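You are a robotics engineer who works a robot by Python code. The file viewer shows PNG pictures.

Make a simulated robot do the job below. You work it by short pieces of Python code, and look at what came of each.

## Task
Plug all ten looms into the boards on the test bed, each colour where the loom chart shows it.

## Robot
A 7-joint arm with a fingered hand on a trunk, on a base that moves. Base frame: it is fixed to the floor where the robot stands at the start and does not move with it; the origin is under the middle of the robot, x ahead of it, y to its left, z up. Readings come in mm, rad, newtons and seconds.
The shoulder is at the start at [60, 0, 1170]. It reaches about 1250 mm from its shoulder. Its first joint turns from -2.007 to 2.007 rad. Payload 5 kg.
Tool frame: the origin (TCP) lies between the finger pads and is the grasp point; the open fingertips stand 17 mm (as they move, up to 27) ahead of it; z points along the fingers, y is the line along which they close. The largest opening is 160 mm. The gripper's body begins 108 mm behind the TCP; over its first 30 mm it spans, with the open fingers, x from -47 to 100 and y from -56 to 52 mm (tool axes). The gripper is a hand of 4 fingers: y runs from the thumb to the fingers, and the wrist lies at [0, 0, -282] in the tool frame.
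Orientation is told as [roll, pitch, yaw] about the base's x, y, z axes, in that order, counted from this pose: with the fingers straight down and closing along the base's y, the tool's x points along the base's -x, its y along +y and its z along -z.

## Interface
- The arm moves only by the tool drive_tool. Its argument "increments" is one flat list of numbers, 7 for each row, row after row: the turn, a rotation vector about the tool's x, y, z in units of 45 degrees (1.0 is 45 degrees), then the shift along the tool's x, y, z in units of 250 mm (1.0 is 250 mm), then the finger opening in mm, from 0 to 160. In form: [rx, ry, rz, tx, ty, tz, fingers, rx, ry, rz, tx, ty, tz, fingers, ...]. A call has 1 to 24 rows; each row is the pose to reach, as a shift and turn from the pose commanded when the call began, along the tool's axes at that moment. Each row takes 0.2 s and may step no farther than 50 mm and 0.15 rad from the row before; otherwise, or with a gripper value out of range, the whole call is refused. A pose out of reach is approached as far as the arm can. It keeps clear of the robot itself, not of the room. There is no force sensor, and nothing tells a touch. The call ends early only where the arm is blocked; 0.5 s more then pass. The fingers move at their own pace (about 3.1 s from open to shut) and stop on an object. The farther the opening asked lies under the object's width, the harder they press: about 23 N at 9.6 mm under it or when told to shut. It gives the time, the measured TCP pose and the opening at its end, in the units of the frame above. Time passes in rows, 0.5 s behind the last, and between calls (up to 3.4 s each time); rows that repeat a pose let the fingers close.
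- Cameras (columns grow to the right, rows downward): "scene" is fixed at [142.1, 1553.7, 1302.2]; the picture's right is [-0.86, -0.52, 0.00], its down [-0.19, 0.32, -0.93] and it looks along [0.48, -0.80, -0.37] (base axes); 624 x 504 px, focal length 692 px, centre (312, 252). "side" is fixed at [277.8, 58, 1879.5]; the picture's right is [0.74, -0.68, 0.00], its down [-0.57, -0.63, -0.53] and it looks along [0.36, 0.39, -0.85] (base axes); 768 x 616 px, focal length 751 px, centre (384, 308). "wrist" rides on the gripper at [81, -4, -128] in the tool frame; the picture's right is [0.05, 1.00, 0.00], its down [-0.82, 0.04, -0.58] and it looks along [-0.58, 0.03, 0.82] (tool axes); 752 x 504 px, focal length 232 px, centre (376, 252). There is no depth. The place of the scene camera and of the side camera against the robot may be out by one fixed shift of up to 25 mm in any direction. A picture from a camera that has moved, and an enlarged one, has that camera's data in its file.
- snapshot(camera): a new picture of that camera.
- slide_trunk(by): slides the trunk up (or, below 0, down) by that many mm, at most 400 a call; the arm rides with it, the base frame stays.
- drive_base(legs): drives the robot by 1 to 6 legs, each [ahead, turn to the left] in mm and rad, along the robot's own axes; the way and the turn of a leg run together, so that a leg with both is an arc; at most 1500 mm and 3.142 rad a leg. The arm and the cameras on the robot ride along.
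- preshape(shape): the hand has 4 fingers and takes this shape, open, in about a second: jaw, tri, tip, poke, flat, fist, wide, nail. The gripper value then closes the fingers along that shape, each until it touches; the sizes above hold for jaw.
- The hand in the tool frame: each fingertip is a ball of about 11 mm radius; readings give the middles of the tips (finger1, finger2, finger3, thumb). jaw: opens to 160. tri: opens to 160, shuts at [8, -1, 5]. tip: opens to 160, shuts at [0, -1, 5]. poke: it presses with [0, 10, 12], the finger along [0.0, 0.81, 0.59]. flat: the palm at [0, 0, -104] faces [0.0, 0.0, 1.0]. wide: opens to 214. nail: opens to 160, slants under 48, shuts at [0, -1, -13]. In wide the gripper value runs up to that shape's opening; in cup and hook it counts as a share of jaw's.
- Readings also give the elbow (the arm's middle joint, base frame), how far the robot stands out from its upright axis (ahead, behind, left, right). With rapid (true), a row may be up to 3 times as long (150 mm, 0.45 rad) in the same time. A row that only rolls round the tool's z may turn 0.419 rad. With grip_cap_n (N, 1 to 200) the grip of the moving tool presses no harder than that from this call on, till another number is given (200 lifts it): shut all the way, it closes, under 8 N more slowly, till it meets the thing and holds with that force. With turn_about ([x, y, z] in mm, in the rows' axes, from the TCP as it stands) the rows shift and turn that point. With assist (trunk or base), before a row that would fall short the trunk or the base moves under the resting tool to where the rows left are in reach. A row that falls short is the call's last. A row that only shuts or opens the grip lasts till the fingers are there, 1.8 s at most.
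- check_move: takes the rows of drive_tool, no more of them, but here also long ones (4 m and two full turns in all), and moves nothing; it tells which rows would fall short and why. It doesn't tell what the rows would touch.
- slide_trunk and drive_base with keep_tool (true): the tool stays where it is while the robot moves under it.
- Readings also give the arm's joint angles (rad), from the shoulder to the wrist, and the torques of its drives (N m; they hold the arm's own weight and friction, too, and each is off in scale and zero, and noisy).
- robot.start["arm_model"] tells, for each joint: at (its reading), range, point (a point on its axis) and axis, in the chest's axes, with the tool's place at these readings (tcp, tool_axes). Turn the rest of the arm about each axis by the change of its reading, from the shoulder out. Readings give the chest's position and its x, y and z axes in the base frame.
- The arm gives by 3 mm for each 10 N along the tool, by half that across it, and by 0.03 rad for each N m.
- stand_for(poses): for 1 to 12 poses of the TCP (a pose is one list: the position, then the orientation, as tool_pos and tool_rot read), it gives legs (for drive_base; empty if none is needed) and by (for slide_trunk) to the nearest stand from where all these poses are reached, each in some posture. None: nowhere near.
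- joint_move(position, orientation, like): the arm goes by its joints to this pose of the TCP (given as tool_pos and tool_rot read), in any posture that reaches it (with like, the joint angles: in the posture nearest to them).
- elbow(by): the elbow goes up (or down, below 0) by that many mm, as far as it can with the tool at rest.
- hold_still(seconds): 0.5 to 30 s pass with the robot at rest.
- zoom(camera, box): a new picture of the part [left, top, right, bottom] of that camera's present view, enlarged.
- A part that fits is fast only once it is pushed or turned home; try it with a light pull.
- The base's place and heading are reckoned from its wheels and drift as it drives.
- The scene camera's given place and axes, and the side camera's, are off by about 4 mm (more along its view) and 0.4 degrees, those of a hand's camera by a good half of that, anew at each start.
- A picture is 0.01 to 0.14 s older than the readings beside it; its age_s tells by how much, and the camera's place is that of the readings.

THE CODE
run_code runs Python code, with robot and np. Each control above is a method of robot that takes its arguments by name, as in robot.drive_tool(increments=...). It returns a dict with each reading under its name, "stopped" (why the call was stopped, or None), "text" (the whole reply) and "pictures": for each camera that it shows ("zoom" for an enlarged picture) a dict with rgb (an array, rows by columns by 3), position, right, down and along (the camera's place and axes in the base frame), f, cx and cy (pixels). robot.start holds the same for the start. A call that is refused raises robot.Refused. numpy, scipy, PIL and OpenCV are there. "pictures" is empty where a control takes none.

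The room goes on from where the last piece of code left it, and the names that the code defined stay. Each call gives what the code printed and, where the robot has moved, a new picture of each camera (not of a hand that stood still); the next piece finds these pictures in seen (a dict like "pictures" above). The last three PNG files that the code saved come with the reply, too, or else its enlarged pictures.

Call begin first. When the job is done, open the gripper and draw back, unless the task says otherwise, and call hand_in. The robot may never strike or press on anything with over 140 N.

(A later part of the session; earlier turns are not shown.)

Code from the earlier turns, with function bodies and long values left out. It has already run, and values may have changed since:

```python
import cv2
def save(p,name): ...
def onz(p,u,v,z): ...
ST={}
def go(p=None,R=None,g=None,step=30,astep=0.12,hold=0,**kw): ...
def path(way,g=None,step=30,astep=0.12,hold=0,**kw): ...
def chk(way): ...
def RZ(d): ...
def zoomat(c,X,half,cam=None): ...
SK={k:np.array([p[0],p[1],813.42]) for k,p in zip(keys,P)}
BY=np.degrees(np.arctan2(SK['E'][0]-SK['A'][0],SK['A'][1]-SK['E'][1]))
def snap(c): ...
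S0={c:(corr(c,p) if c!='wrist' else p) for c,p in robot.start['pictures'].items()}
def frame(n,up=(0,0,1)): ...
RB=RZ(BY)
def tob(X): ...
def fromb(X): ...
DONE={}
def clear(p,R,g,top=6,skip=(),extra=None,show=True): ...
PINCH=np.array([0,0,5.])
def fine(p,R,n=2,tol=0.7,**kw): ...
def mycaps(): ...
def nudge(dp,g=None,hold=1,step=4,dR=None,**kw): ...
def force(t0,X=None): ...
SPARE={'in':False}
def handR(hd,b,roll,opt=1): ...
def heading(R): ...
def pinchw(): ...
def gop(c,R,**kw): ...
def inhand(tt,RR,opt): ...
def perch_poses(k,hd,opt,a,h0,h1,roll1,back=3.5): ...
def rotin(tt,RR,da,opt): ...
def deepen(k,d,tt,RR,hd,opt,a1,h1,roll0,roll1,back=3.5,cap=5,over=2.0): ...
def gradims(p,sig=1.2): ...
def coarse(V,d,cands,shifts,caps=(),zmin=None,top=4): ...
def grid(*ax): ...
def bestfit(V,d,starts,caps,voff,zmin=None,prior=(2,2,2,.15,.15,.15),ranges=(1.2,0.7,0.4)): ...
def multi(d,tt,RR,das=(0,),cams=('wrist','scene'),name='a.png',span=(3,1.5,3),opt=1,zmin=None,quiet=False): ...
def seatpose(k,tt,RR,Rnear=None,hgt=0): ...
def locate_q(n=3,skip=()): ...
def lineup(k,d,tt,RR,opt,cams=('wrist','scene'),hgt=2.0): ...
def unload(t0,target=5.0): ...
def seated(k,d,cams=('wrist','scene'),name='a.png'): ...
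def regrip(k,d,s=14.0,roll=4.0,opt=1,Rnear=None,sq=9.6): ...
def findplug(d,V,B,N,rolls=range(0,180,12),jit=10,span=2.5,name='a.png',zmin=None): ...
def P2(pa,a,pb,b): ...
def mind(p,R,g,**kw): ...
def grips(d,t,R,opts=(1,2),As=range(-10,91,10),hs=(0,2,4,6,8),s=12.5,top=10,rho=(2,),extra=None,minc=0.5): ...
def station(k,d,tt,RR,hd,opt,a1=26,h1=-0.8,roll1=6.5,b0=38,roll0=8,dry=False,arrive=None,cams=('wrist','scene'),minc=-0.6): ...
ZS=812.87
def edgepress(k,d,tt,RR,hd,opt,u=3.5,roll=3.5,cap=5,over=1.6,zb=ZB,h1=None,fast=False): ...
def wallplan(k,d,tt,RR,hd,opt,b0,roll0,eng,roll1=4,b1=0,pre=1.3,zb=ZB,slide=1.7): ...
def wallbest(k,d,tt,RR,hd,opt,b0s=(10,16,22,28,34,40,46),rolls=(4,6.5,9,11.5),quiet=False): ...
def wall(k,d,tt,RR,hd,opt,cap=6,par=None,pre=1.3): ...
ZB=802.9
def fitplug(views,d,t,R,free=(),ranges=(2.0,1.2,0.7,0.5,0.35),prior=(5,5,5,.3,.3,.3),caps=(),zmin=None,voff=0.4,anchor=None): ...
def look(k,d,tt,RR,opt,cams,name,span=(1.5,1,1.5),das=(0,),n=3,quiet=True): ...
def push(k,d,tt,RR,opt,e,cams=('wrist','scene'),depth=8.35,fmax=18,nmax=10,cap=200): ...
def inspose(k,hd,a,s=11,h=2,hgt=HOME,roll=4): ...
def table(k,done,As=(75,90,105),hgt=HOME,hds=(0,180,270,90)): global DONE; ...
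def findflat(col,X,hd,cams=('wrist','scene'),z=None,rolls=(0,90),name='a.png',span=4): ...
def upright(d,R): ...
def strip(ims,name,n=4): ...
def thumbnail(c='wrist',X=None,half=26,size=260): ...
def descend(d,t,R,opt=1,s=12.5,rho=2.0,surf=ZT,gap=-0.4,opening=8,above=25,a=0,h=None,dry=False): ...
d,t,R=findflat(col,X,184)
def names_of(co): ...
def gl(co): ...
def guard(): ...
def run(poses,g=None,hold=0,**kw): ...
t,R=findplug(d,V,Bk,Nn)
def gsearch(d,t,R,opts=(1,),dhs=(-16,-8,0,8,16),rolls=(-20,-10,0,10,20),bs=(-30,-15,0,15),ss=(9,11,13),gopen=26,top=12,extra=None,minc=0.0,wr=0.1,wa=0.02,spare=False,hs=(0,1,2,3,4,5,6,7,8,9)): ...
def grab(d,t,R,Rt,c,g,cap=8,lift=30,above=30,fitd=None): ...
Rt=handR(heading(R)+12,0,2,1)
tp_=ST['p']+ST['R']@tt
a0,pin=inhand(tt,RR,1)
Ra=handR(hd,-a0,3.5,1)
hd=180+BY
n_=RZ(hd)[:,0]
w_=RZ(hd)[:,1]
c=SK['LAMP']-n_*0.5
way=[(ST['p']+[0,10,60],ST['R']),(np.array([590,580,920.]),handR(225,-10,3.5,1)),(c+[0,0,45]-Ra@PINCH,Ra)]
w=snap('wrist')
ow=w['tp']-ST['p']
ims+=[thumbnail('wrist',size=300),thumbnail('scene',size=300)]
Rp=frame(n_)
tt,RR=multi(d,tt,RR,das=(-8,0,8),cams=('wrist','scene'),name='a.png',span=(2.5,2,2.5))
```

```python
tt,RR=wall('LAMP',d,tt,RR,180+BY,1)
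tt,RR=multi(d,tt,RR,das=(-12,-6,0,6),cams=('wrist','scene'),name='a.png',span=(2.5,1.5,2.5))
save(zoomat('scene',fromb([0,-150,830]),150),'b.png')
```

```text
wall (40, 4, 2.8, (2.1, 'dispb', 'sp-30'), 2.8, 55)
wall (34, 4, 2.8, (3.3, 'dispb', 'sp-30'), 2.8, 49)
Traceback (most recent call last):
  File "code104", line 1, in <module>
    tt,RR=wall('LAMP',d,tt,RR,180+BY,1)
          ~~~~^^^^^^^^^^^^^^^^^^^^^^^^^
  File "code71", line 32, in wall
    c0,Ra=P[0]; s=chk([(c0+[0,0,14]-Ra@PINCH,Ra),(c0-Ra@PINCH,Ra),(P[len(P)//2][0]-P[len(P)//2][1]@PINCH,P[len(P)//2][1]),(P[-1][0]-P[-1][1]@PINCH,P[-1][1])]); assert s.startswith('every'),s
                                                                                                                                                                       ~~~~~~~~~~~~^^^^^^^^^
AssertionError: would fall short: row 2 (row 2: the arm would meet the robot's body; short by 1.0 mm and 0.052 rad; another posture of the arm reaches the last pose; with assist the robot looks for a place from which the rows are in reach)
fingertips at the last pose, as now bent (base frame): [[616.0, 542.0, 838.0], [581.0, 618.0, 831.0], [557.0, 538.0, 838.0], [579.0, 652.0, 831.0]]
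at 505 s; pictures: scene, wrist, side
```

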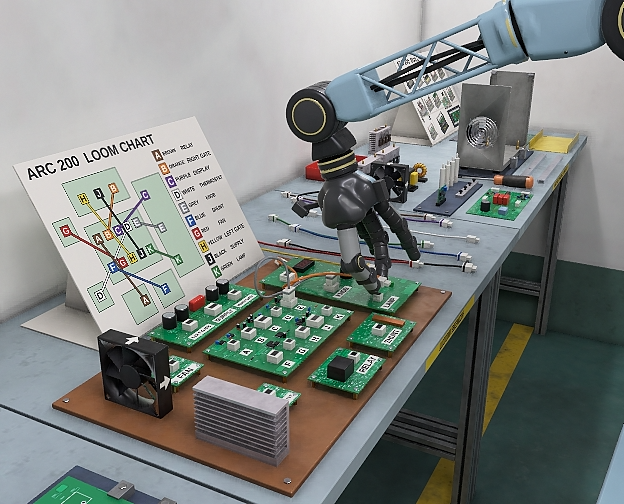

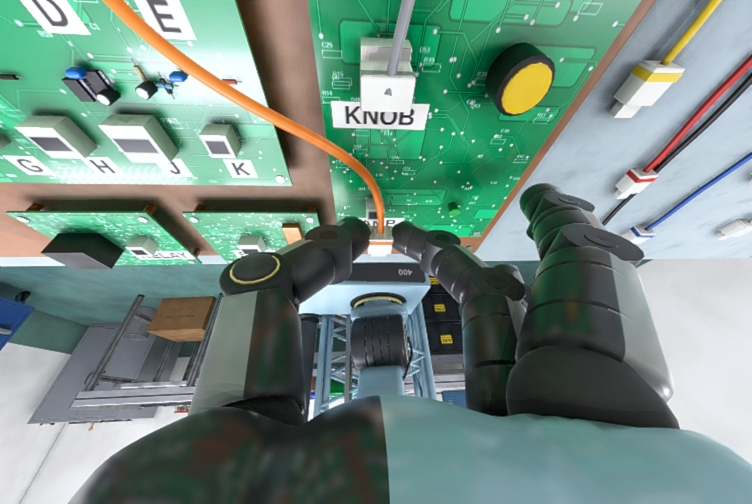

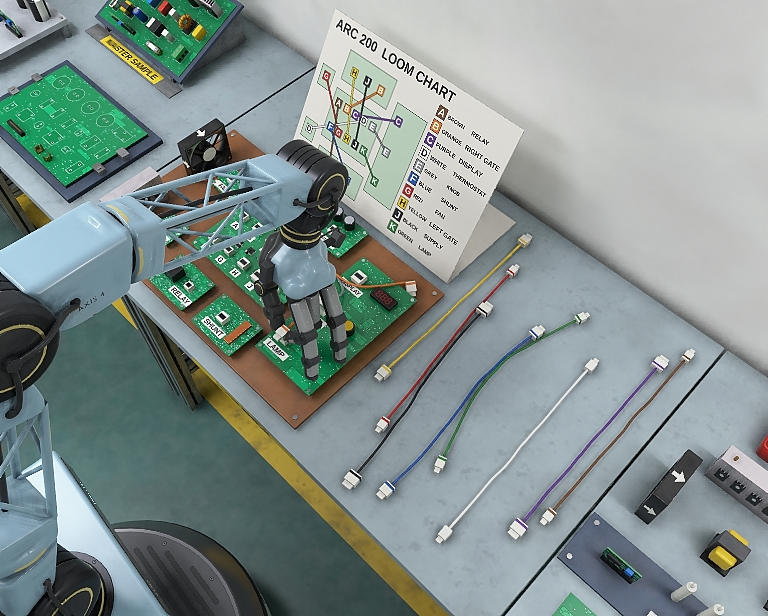

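```python
par=wallbest('LAMP',d,tt,RR,180+BY,1,b0s=(28,33),rolls=(4,5))
tt,RR=wall('LAMP',d,tt,RR,180+BY,1,par=par)
tt,RR=multi(d,tt,RR,das=(-12,-6,0,6),cams=('wrist','scene'),name='a.png',span=(2.5,1.5,2.5))
save(zoomat('scene',fromb([0,-150,830]),150),'b.png')
```

```text
wall (33, 4, 2.8, (3.5, 'dispb', 'sp-30'), 2.8, 48)
wall (33, 5, 2.8, (5.1, 'dispb', 'sp-30'), 2.8, 48)
bed [-105.78 -165.32  834.4 ] n [-0.02 -0.07 -1.  ] [0.67, 0.65] a=88.8 pinch [-12.8   -0.51   1.79] y [0.01 1.   0.03] g 10.3
at 517 s; pictures: scene, wrist, side, a.png, b.png
```

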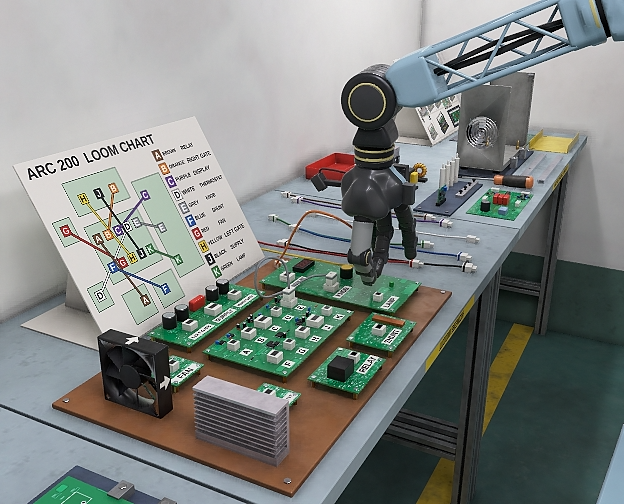

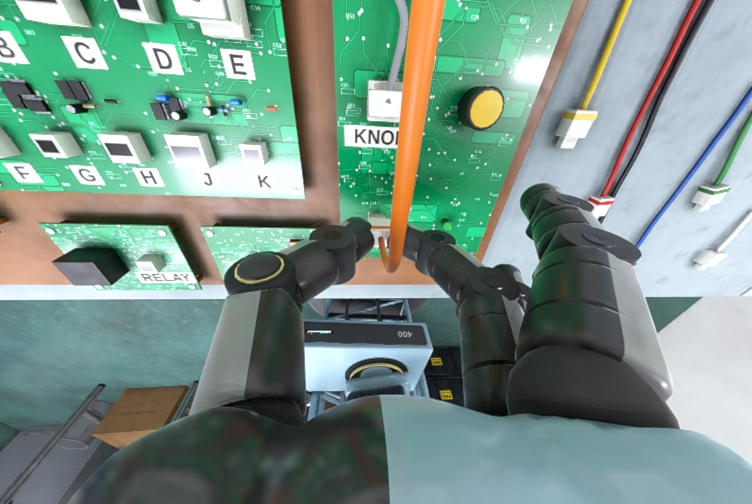

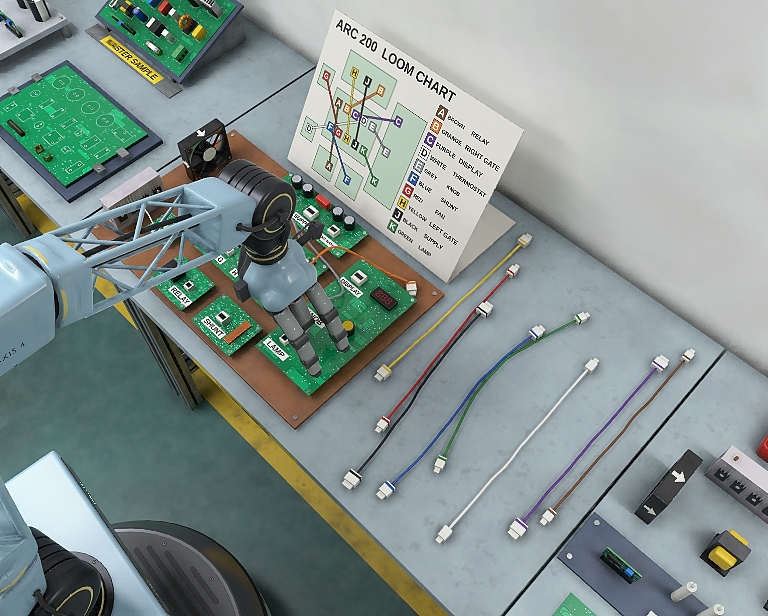

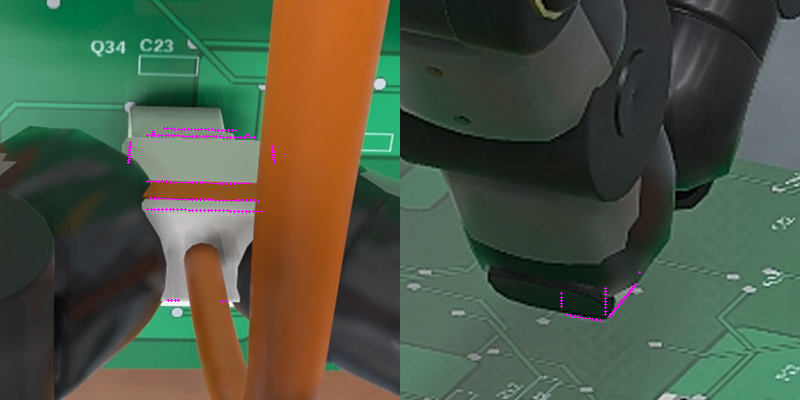

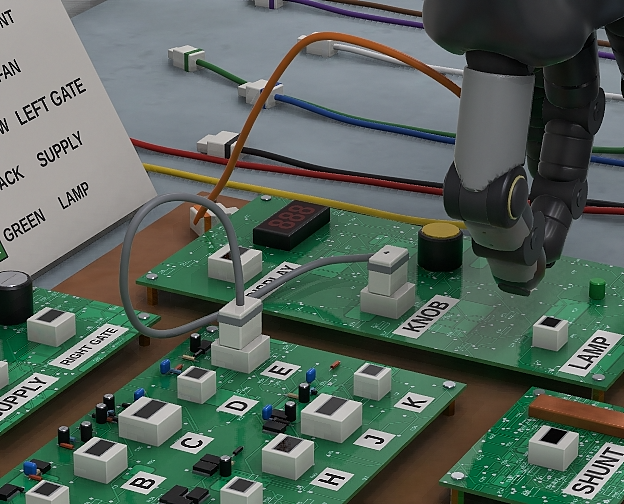

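```python
Rh=ST['R'].copy()
way=[(fromb([-70,-200,930]),Rh),(fromb([-40,-230,1030]),Rh),(fromb([-70,-230,1080]),Rh)]
s=chk(way); assert s.startswith('every'),s
path(way,step=22,hold=3); print(ST['r']['grip_width'])
save(zoomat('scene',fromb([20,-230,950]),220),'a.png'); save(zoomat('side',fromb([20,-230,900]),200),'b.png')
```

```text
10.3
at 521 s; pictures: scene, wrist, side, a.png, b.png
```

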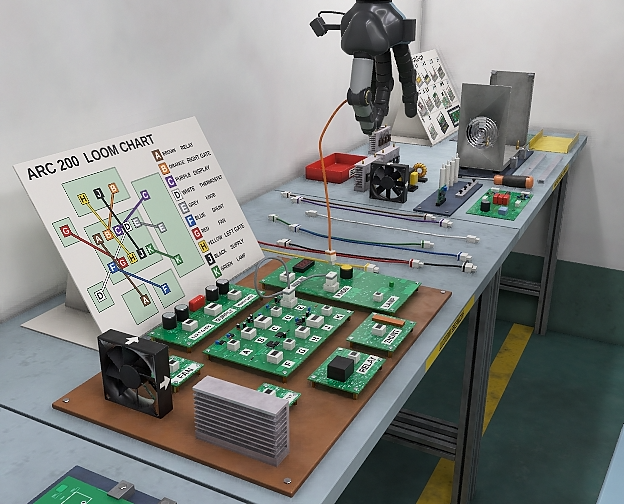

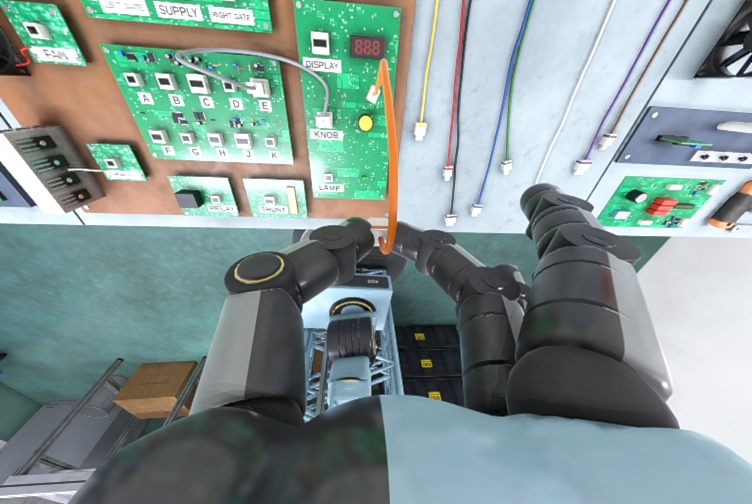

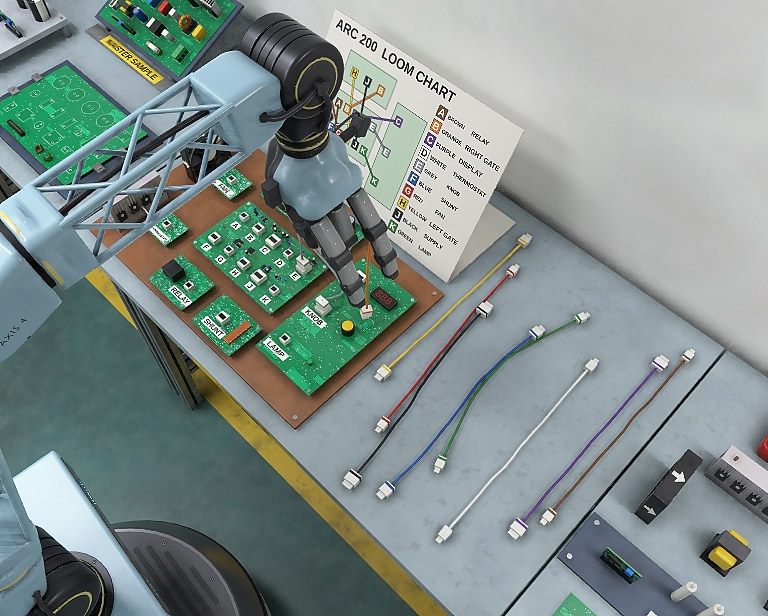

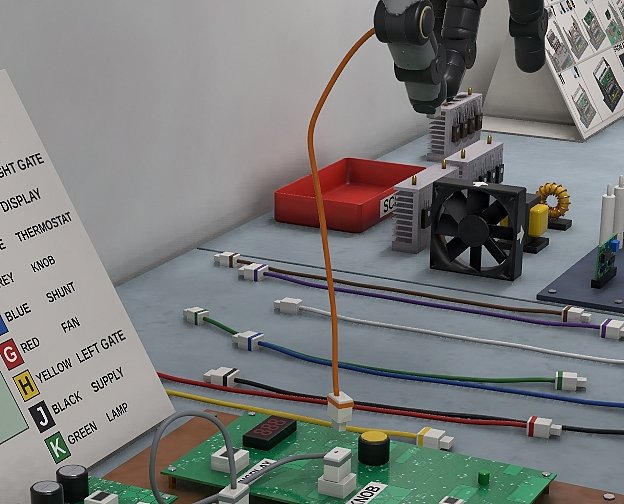

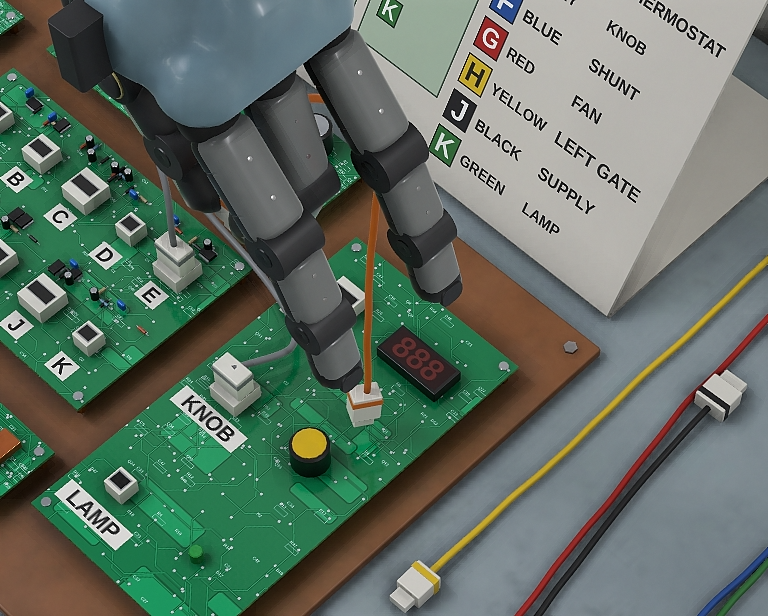

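```python
va=zoomat('scene',fromb([20,-230,950]),220); vb=zoomat('side',fromb([20,-230,900]),200)
Xn=P2(va,(342,430),vb,(367,424)); print(tob(Xn)); off=Xn-ST['p']
tg=fromb([-88,-232,ZB])
path([(ST['p']+[0,0,25],Rh),(tg+[0,0,40]-off,Rh)],step=15,hold=4)
path([(tg+[0,0,-2]-off,Rh)],step=8,hold=1)
pe,Re=seatpose('RGATE',tt,RR,hgt=40); print(tob(ST['p']),tob(pe))
P1=ST['p']; 
way=[(P1+RB@[25,45,-25],Rh),(P1+RB@[100,120,-70],Rh),(pe+RB@[-40,-15,90],Re),(pe,Re)]
s=chk(way); assert s.startswith('every'),s
SPARE['in']=True; clear(pe-[0,0,40.5],Re,12,skip=('sRGATE',)); clear(pe,Re,12)
path(way,step=18,hold=2)
save(zoomat('scene',fromb([20,-130,850]),170),'a.png'); save(zoomat('side',fromb([0,-170,830]),170),'b.png')
```

```text
[  -2.04 -236.55  815.48]
[-156.17 -224.9  1064.  ] [ 89.01 -59.48 871.22]
[(-0.9, 'sDISPLAY', 'spn-30'), (1.5, 'sDISPLAY', 'sp-30'), (9.1, 'dispb', 'spn-30'), (9.3, 'supb', 'fnail'), (9.7, 'supb', 'tnail'), (11.4, 'dispb', 'sp-30')]
[(35.2, 'cap-46', 'tnail'), (35.8, 'cap-70', 'fnail'), (39.6, 'sDISPLAY', 'spn-30'), (40.1, 'sRGATE', 'fnail'), (41.9, 'sDISPLAY', 'sp-30'), (42.4, 'sRGATE', 'tnail')]
at 532 s; pictures: scene, wrist, side, a.png, b.png
```

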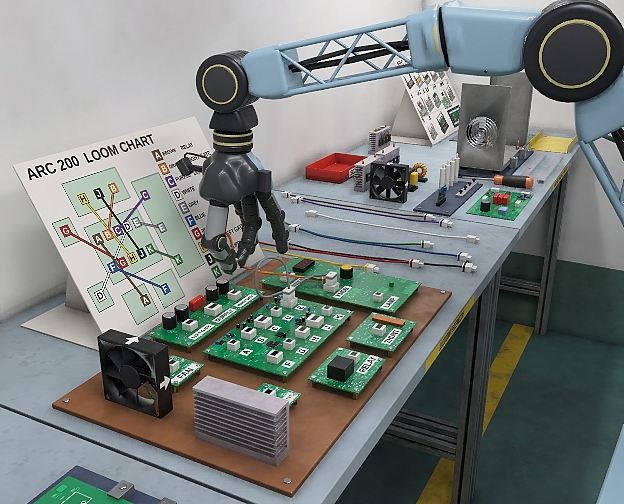

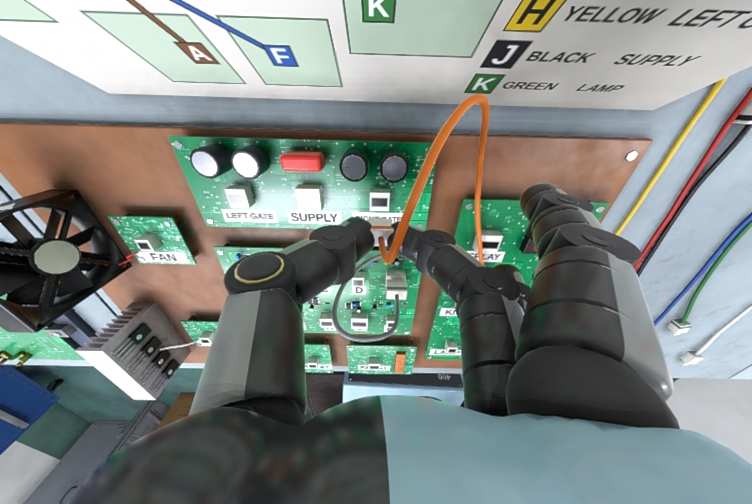

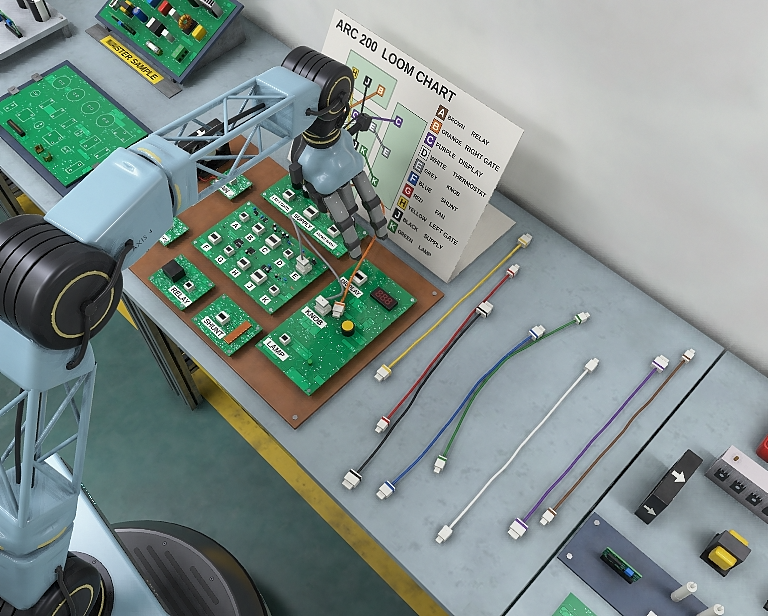

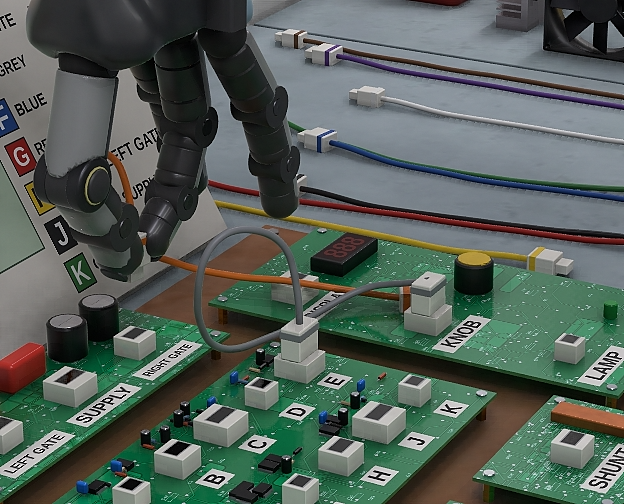

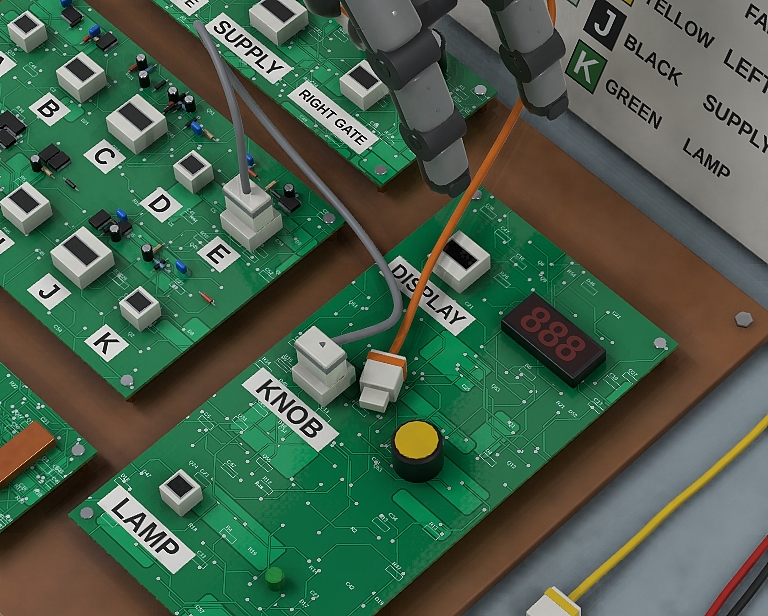

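```python
pe,Re=seatpose('RGATE',tt,RR,hgt=11.5)
go(pe,Re,step=8,hold=1,grip_cap_n=200)
tt,RR,e,rv=look('RGATE',d,tt,RR,1,('wrist',),'a.png',span=(2.5,1.5,2.5),das=(-4,0,4))
strip([thumbnail('wrist',X=SK['RGATE']+[0,0,8],half=22,size=400),thumbnail('scene',X=SK['RGATE']+[0,0,8],half=22,size=400)],'b.png',2)
```

```text
nose [-1.96 -0.99  3.46] turn [-1.2  0.4  1. ] [0.9] a 88 s 12.8 h 1.8 g 9.5 fix 2
at 534 s; pictures: scene, wrist, side, a.png, b.png
```

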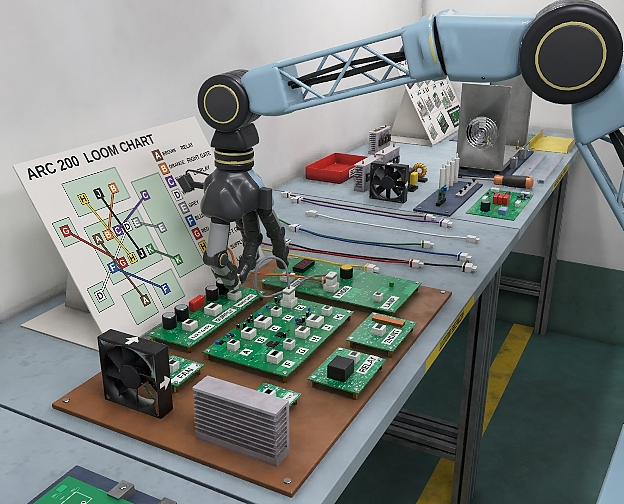

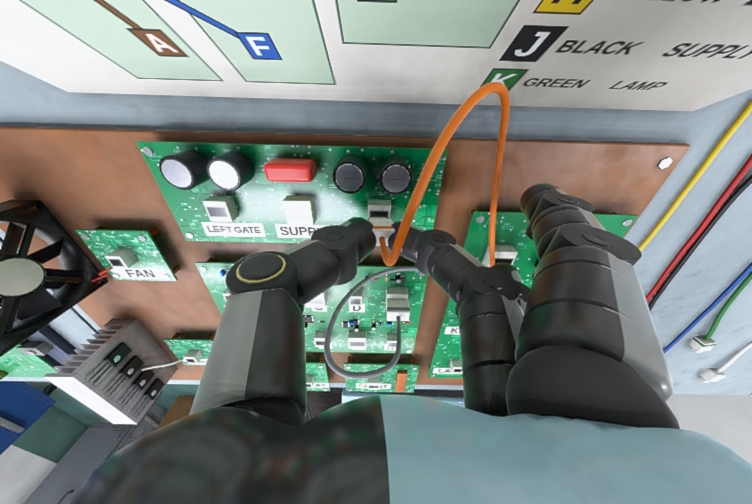

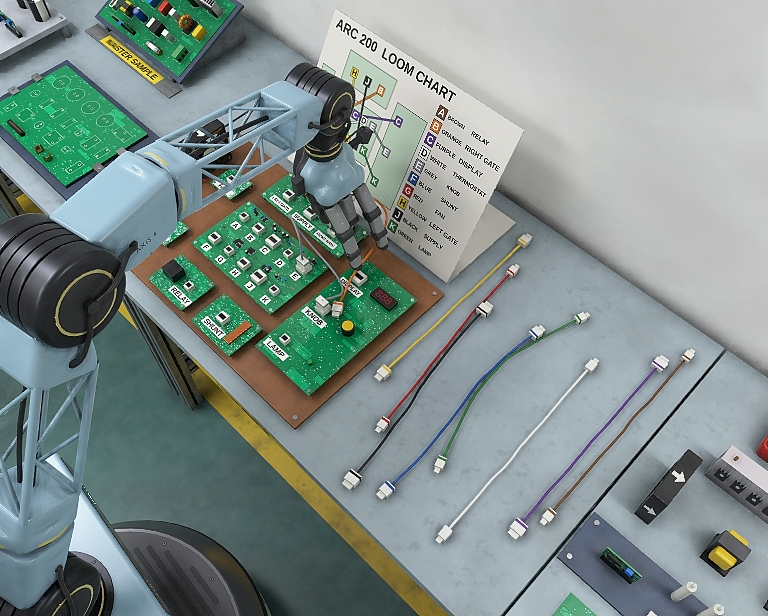

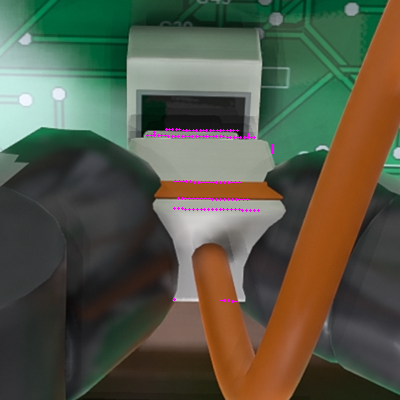

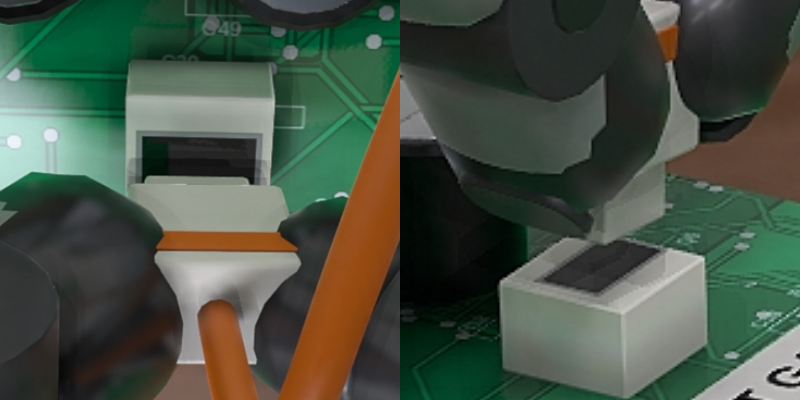

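```python
tt,RR,e=lineup('RGATE',d,tt,RR,1)
SPARE['in']=True; clear(ST['p']+[0,0,-8.6-e[2]],ST['R'],11,skip=('sRGATE',))
tt,RR,e=push('RGATE',d,tt,RR,1,e)
```

```text
nose [-1.38 -0.82  4.68] turn [ 4.5  0.5 -1.7] [0.85, 0.8] a 88 s 11.5 h 2.5 g 9.5 fix 2
nose [0.02 0.54 1.48] turn [ 0.9  0.3 -0.2] [0.83, 0.88] a 88 s 11.4 h 2.5 g 9.4 fix 0
nose [-0.62  0.17  2.34] turn [-0.1 -0.2  0. ] [0.91, 0.77] a 88 s 11.9 h 2.3 g 9.4 fix 0
nose [0.24 0.02 2.18] turn [-0.4 -0.1  0.1] [0.95, 0.83] a 88 s 11.9 h 2.3 g 9.4 fix 0
[(7.7, 'supb', 'tnail'), (8.3, 'sDISPLAY', 'spn-30'), (9.9, 'sDISPLAY', 'sp-30'), (10.4, 'supb', 'fnail'), (10.6, 'supb', 'ttip'), (12.3, 'cap-46', 'ttip')]
nose [ 0.16  0.15 -0.23] turn [-1.2 -0.1  0.4] [0.93, 0.71] a 88 s 12.3 h 2.1 g 9.5 fix 0
    F [-0. -0.  0.] cmd 3.0
nose [-0.02  0.51 -1.35] turn [-0.3 -1.5  0.1] [0.91, 0.75] a 89 s 11.2 h 2.6 g 9.5 fix 0
    F [0. 0. 2.] cmd 5.2
nose [ 0.28 -0.38 -2.67] turn [-0.4 -1.7  0.2] [0.94, 0.9] a 90 s 11.4 h 2.4 g 9.5 fix 0
    F [-0.  0.  3.] cmd 7.4
nose [ 1.15 -0.06 -4.53] turn [-1.1 -0.6  0.2] [0.97, 0.75] a 88 s 11.4 h 2.2 g 9.6 fix 0
    F [-1. -0.  7.] cmd 10.4
nose [-0.13  0.18 -6.55] turn [ 0.1 -2.8 -0.1] [1.0, 0.89] a 91 s 10.1 h 2.9 g 9.6 fix 2
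    F [ 0. -0.  7.] cmd 13.4
nose [ 1.13  0.27 -8.4 ] turn [ 0.2 -3.  -0. ] [1.0, 1.0] a 91 s 10.5 h 2.8 g 9.6 fix 0
    F [-1.  1.  9.] cmd 16.4
at 541 s; pictures: scene, wrist, side, a.png, b.png
```

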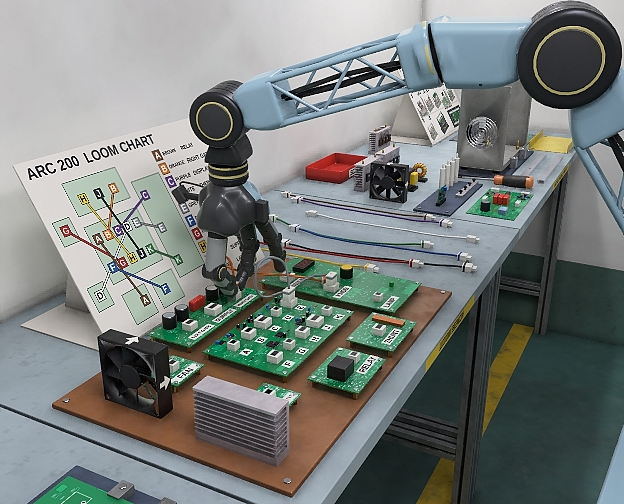

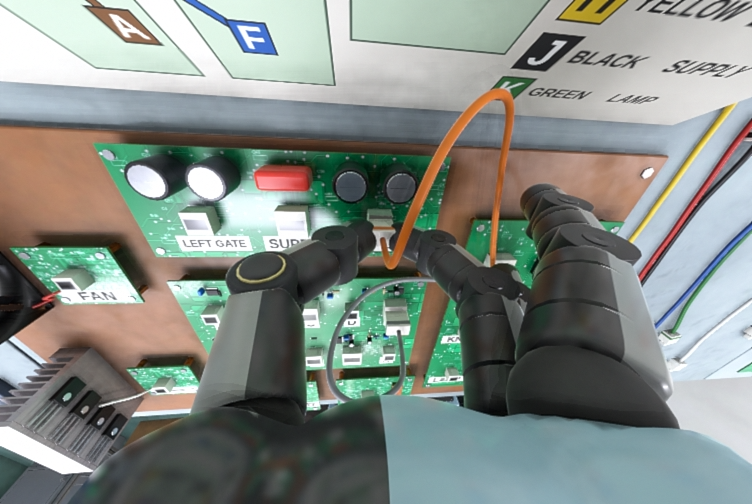

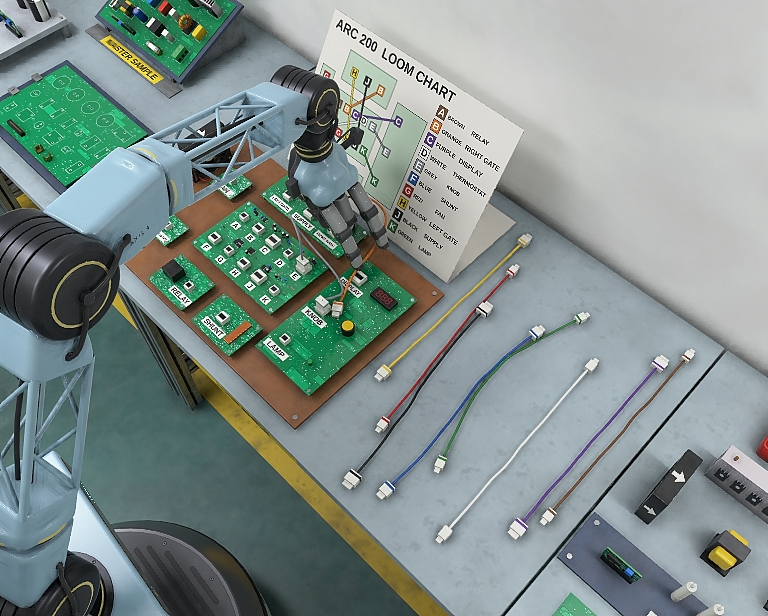

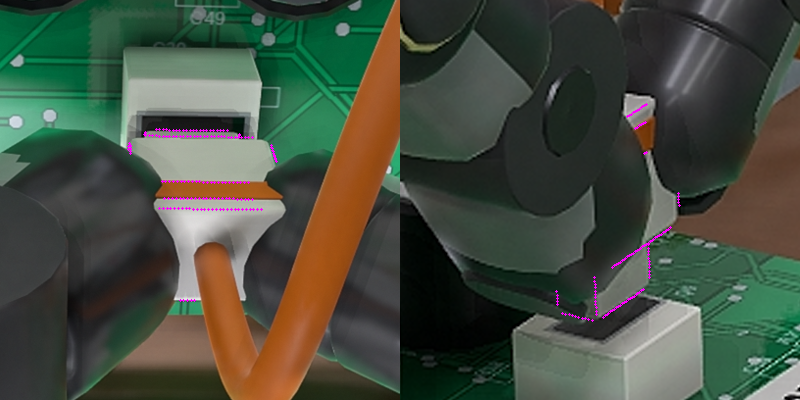

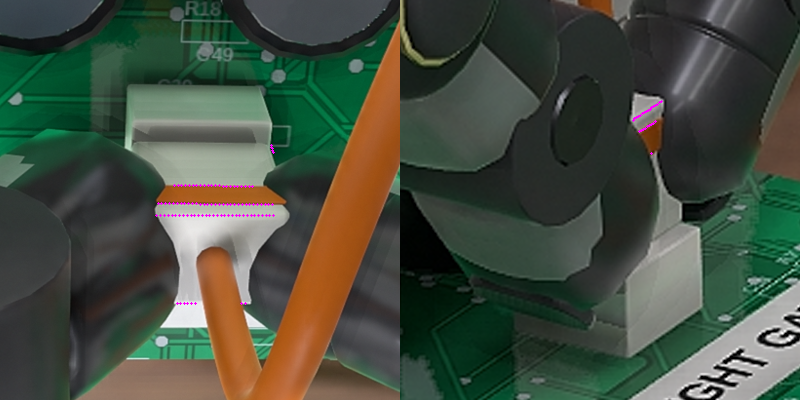

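```python
def finish(k,d,col,extra=2.5,gopen=None,rise=45,cams=('wrist','scene'),back=(0,0,0)):
    nudge([0,0,-extra],step=1.5,hold=1); print('press',(force(ST['t0'])@RB).round(0),end=' ')
    print('unload',unload(ST['t0']).round(0))
    nudge([0,0,0],g=gopen or d['W']+7,hold=3,grip_cap_n=200); SPARE['in']=False
    nudge([0,0,14],step=4,hold=0); nudge(np.array([0,0,rise-14])+back,step=8,hold=2)
    DONE[k]=col
    return seated(k,d,cams=cams)
e=finish('RGATE',d,'orange')
save(zoomat('side',fromb([0,-170,830]),170),'b.png')
```

```text
press [-0.  0. 15.] unload [ 0. -1.  6.]
RGATE shoulder [ 0.24  0.24 -0.49] turn [ 0.1 -0.8 -0.4] [0.75, 0.94]
at 547 s; pictures: scene, wrist, side, a.png, b.png
```

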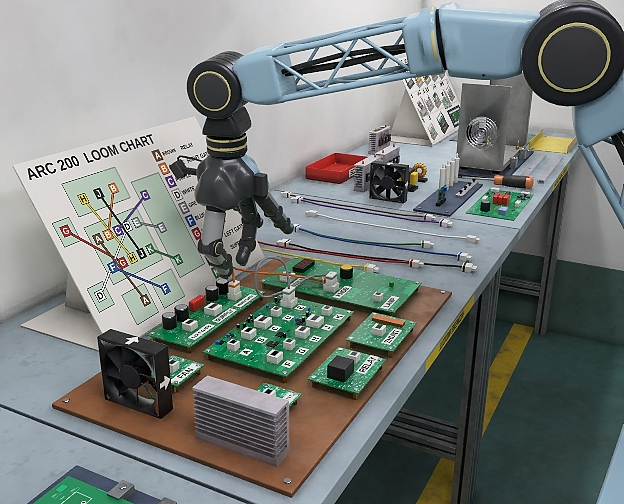

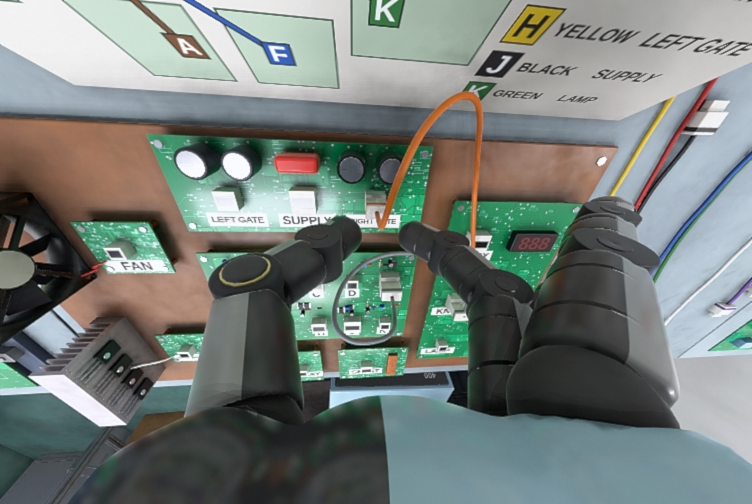

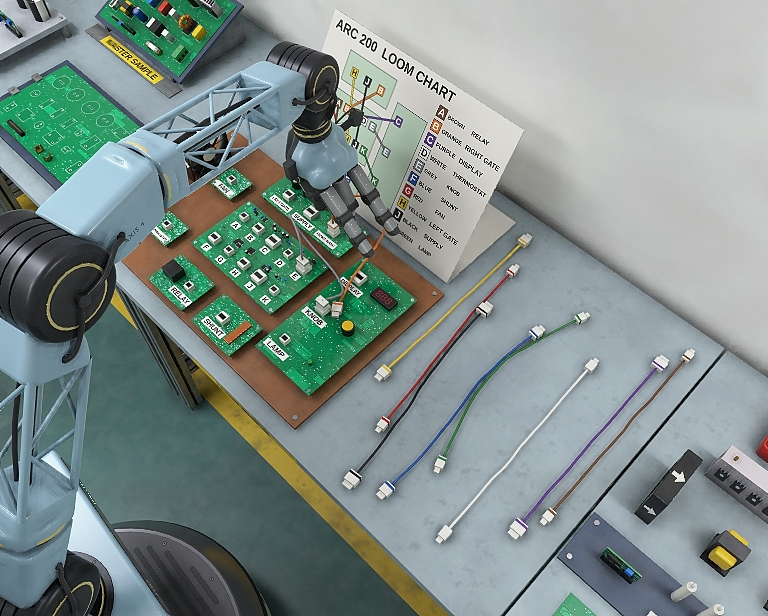

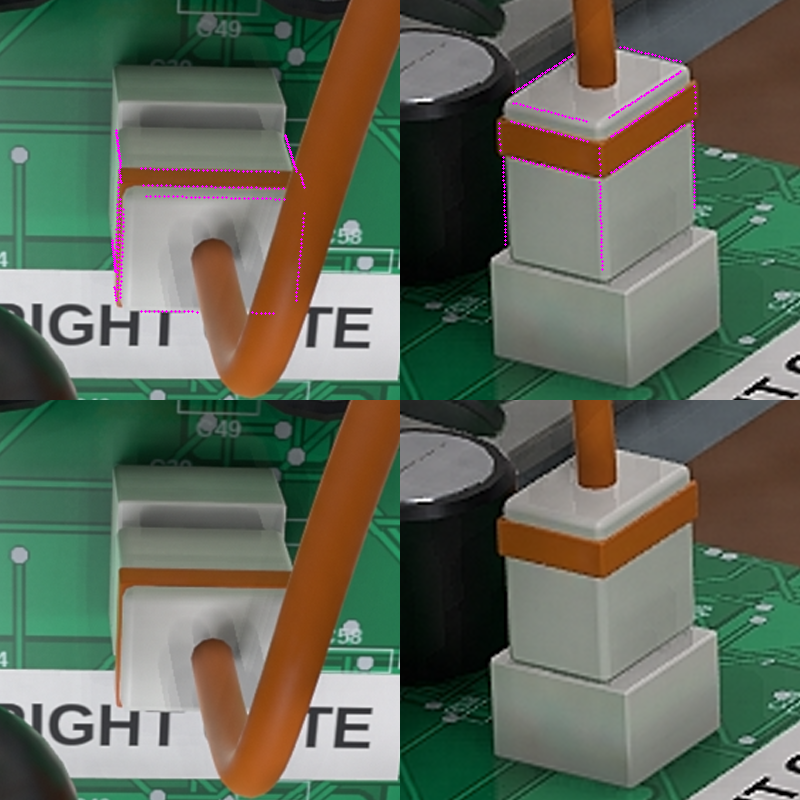

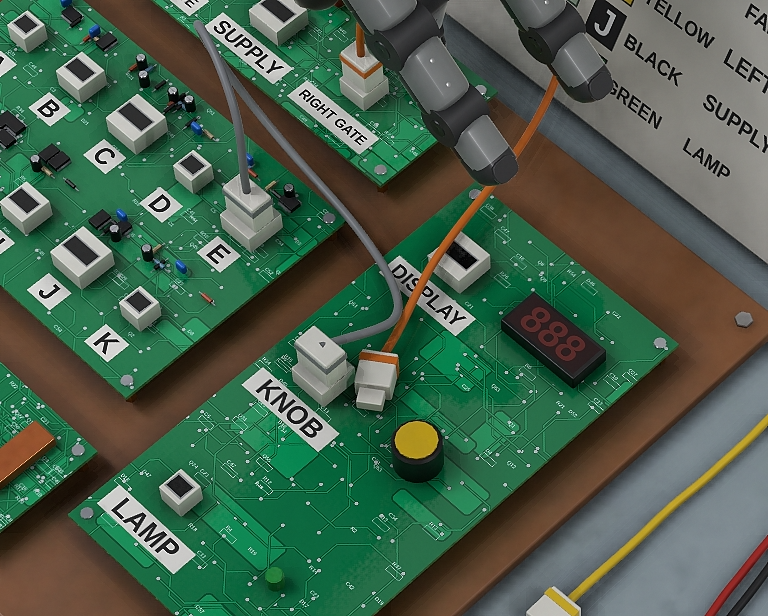

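```python
Xs=onz(S0['side'],338,309,810); print(tob(Xs))
Rh=handR(200,0,2,1)
way=[(ST['p']+[0,0,70],ST['R']),(Xs+[0,0,130],Rh),(Xs+[0,0,70],Rh)]
s=chk(way); assert s.startswith('every'),s
path(way,g=26,step=25,hold=1); locate_q()
V=[zoomat(c,Xs,35) for c in('wrist','scene','side')]
strip([thumbnail(c_,X=Xs,half=35,size=400) for c_ in('wrist','scene','side')],'b.png',3)
d,t,R=findflat('orange',Xs,200,cams=('wrist',),z=ZB,span=6)
```

```text
[ -18.64 -185.29  810.  ]
[670.42 616.71 808.75] bed [ -24.95 -187.06  808.75] heading -142 slant 0 roll 0 W 16.55 [0.82]
at 551 s; pictures: scene, wrist, side, b.png, a.png
```

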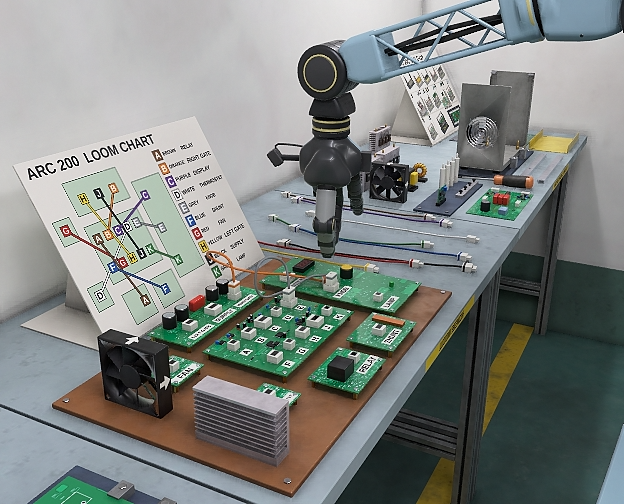

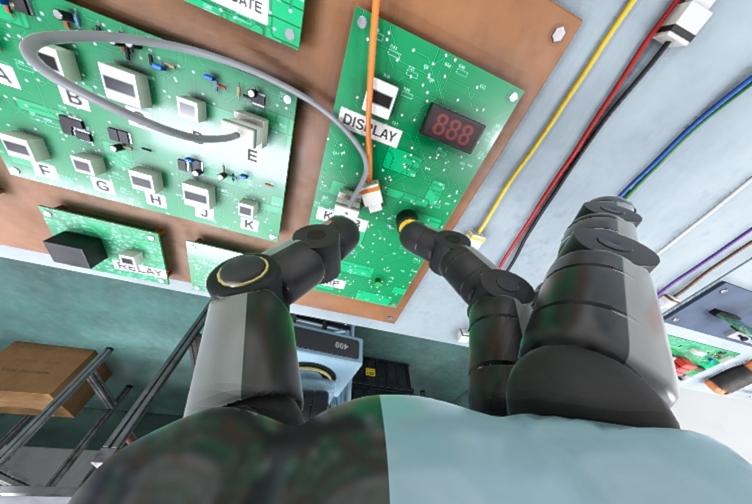

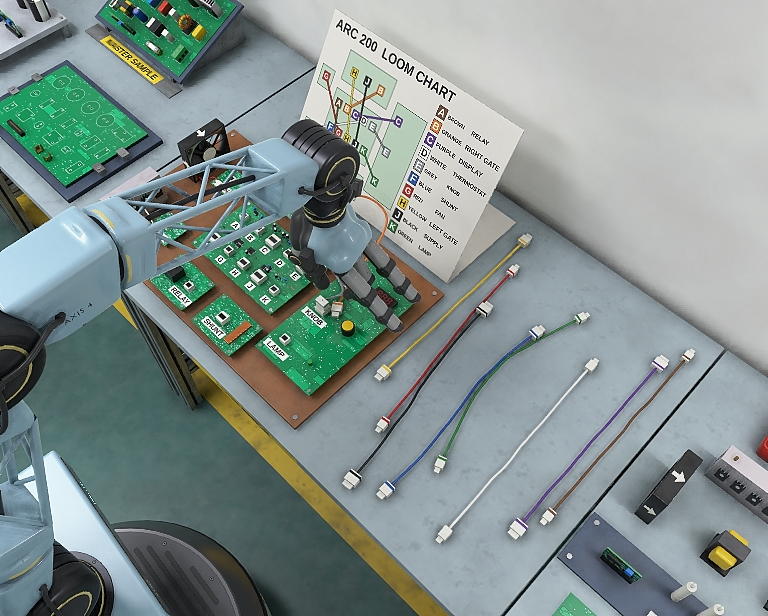

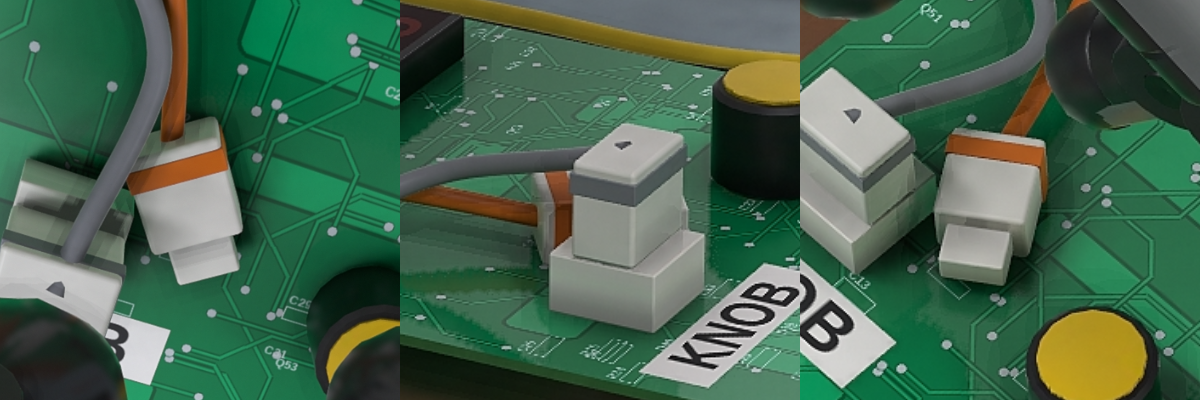

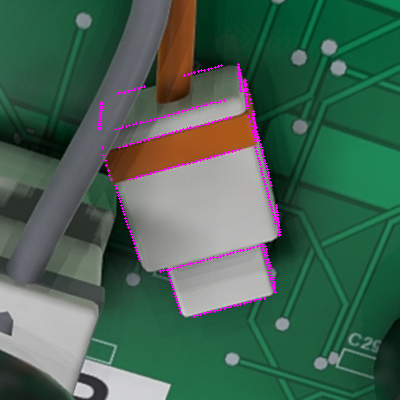

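```python
def trace(p,col,lo,hi,smin=110,vmin=60):
    hsv=cv2.cvtColor(p['rgb'],cv2.COLOR_RGB2HSV); h=hsv[...,0].astype(int)
    return (((h-lo)%180)<=((hi-lo)%180))&(hsv[...,1]>smin)&(hsv[...,2]>vmin)
go(fromb([50,-170,890]),handR(195,0,2,1),step=20,hold=1); locate_q()
Xc=fromb([60,-160,820]); V=[zoomat(c,Xc,110) for c in('wrist','scene','side')]
for v,n in zip(V,'abc'): save(v,n+'.png')
```

```text
at 552 s; pictures: scene, wrist, side, a.png, b.png, c.png
```

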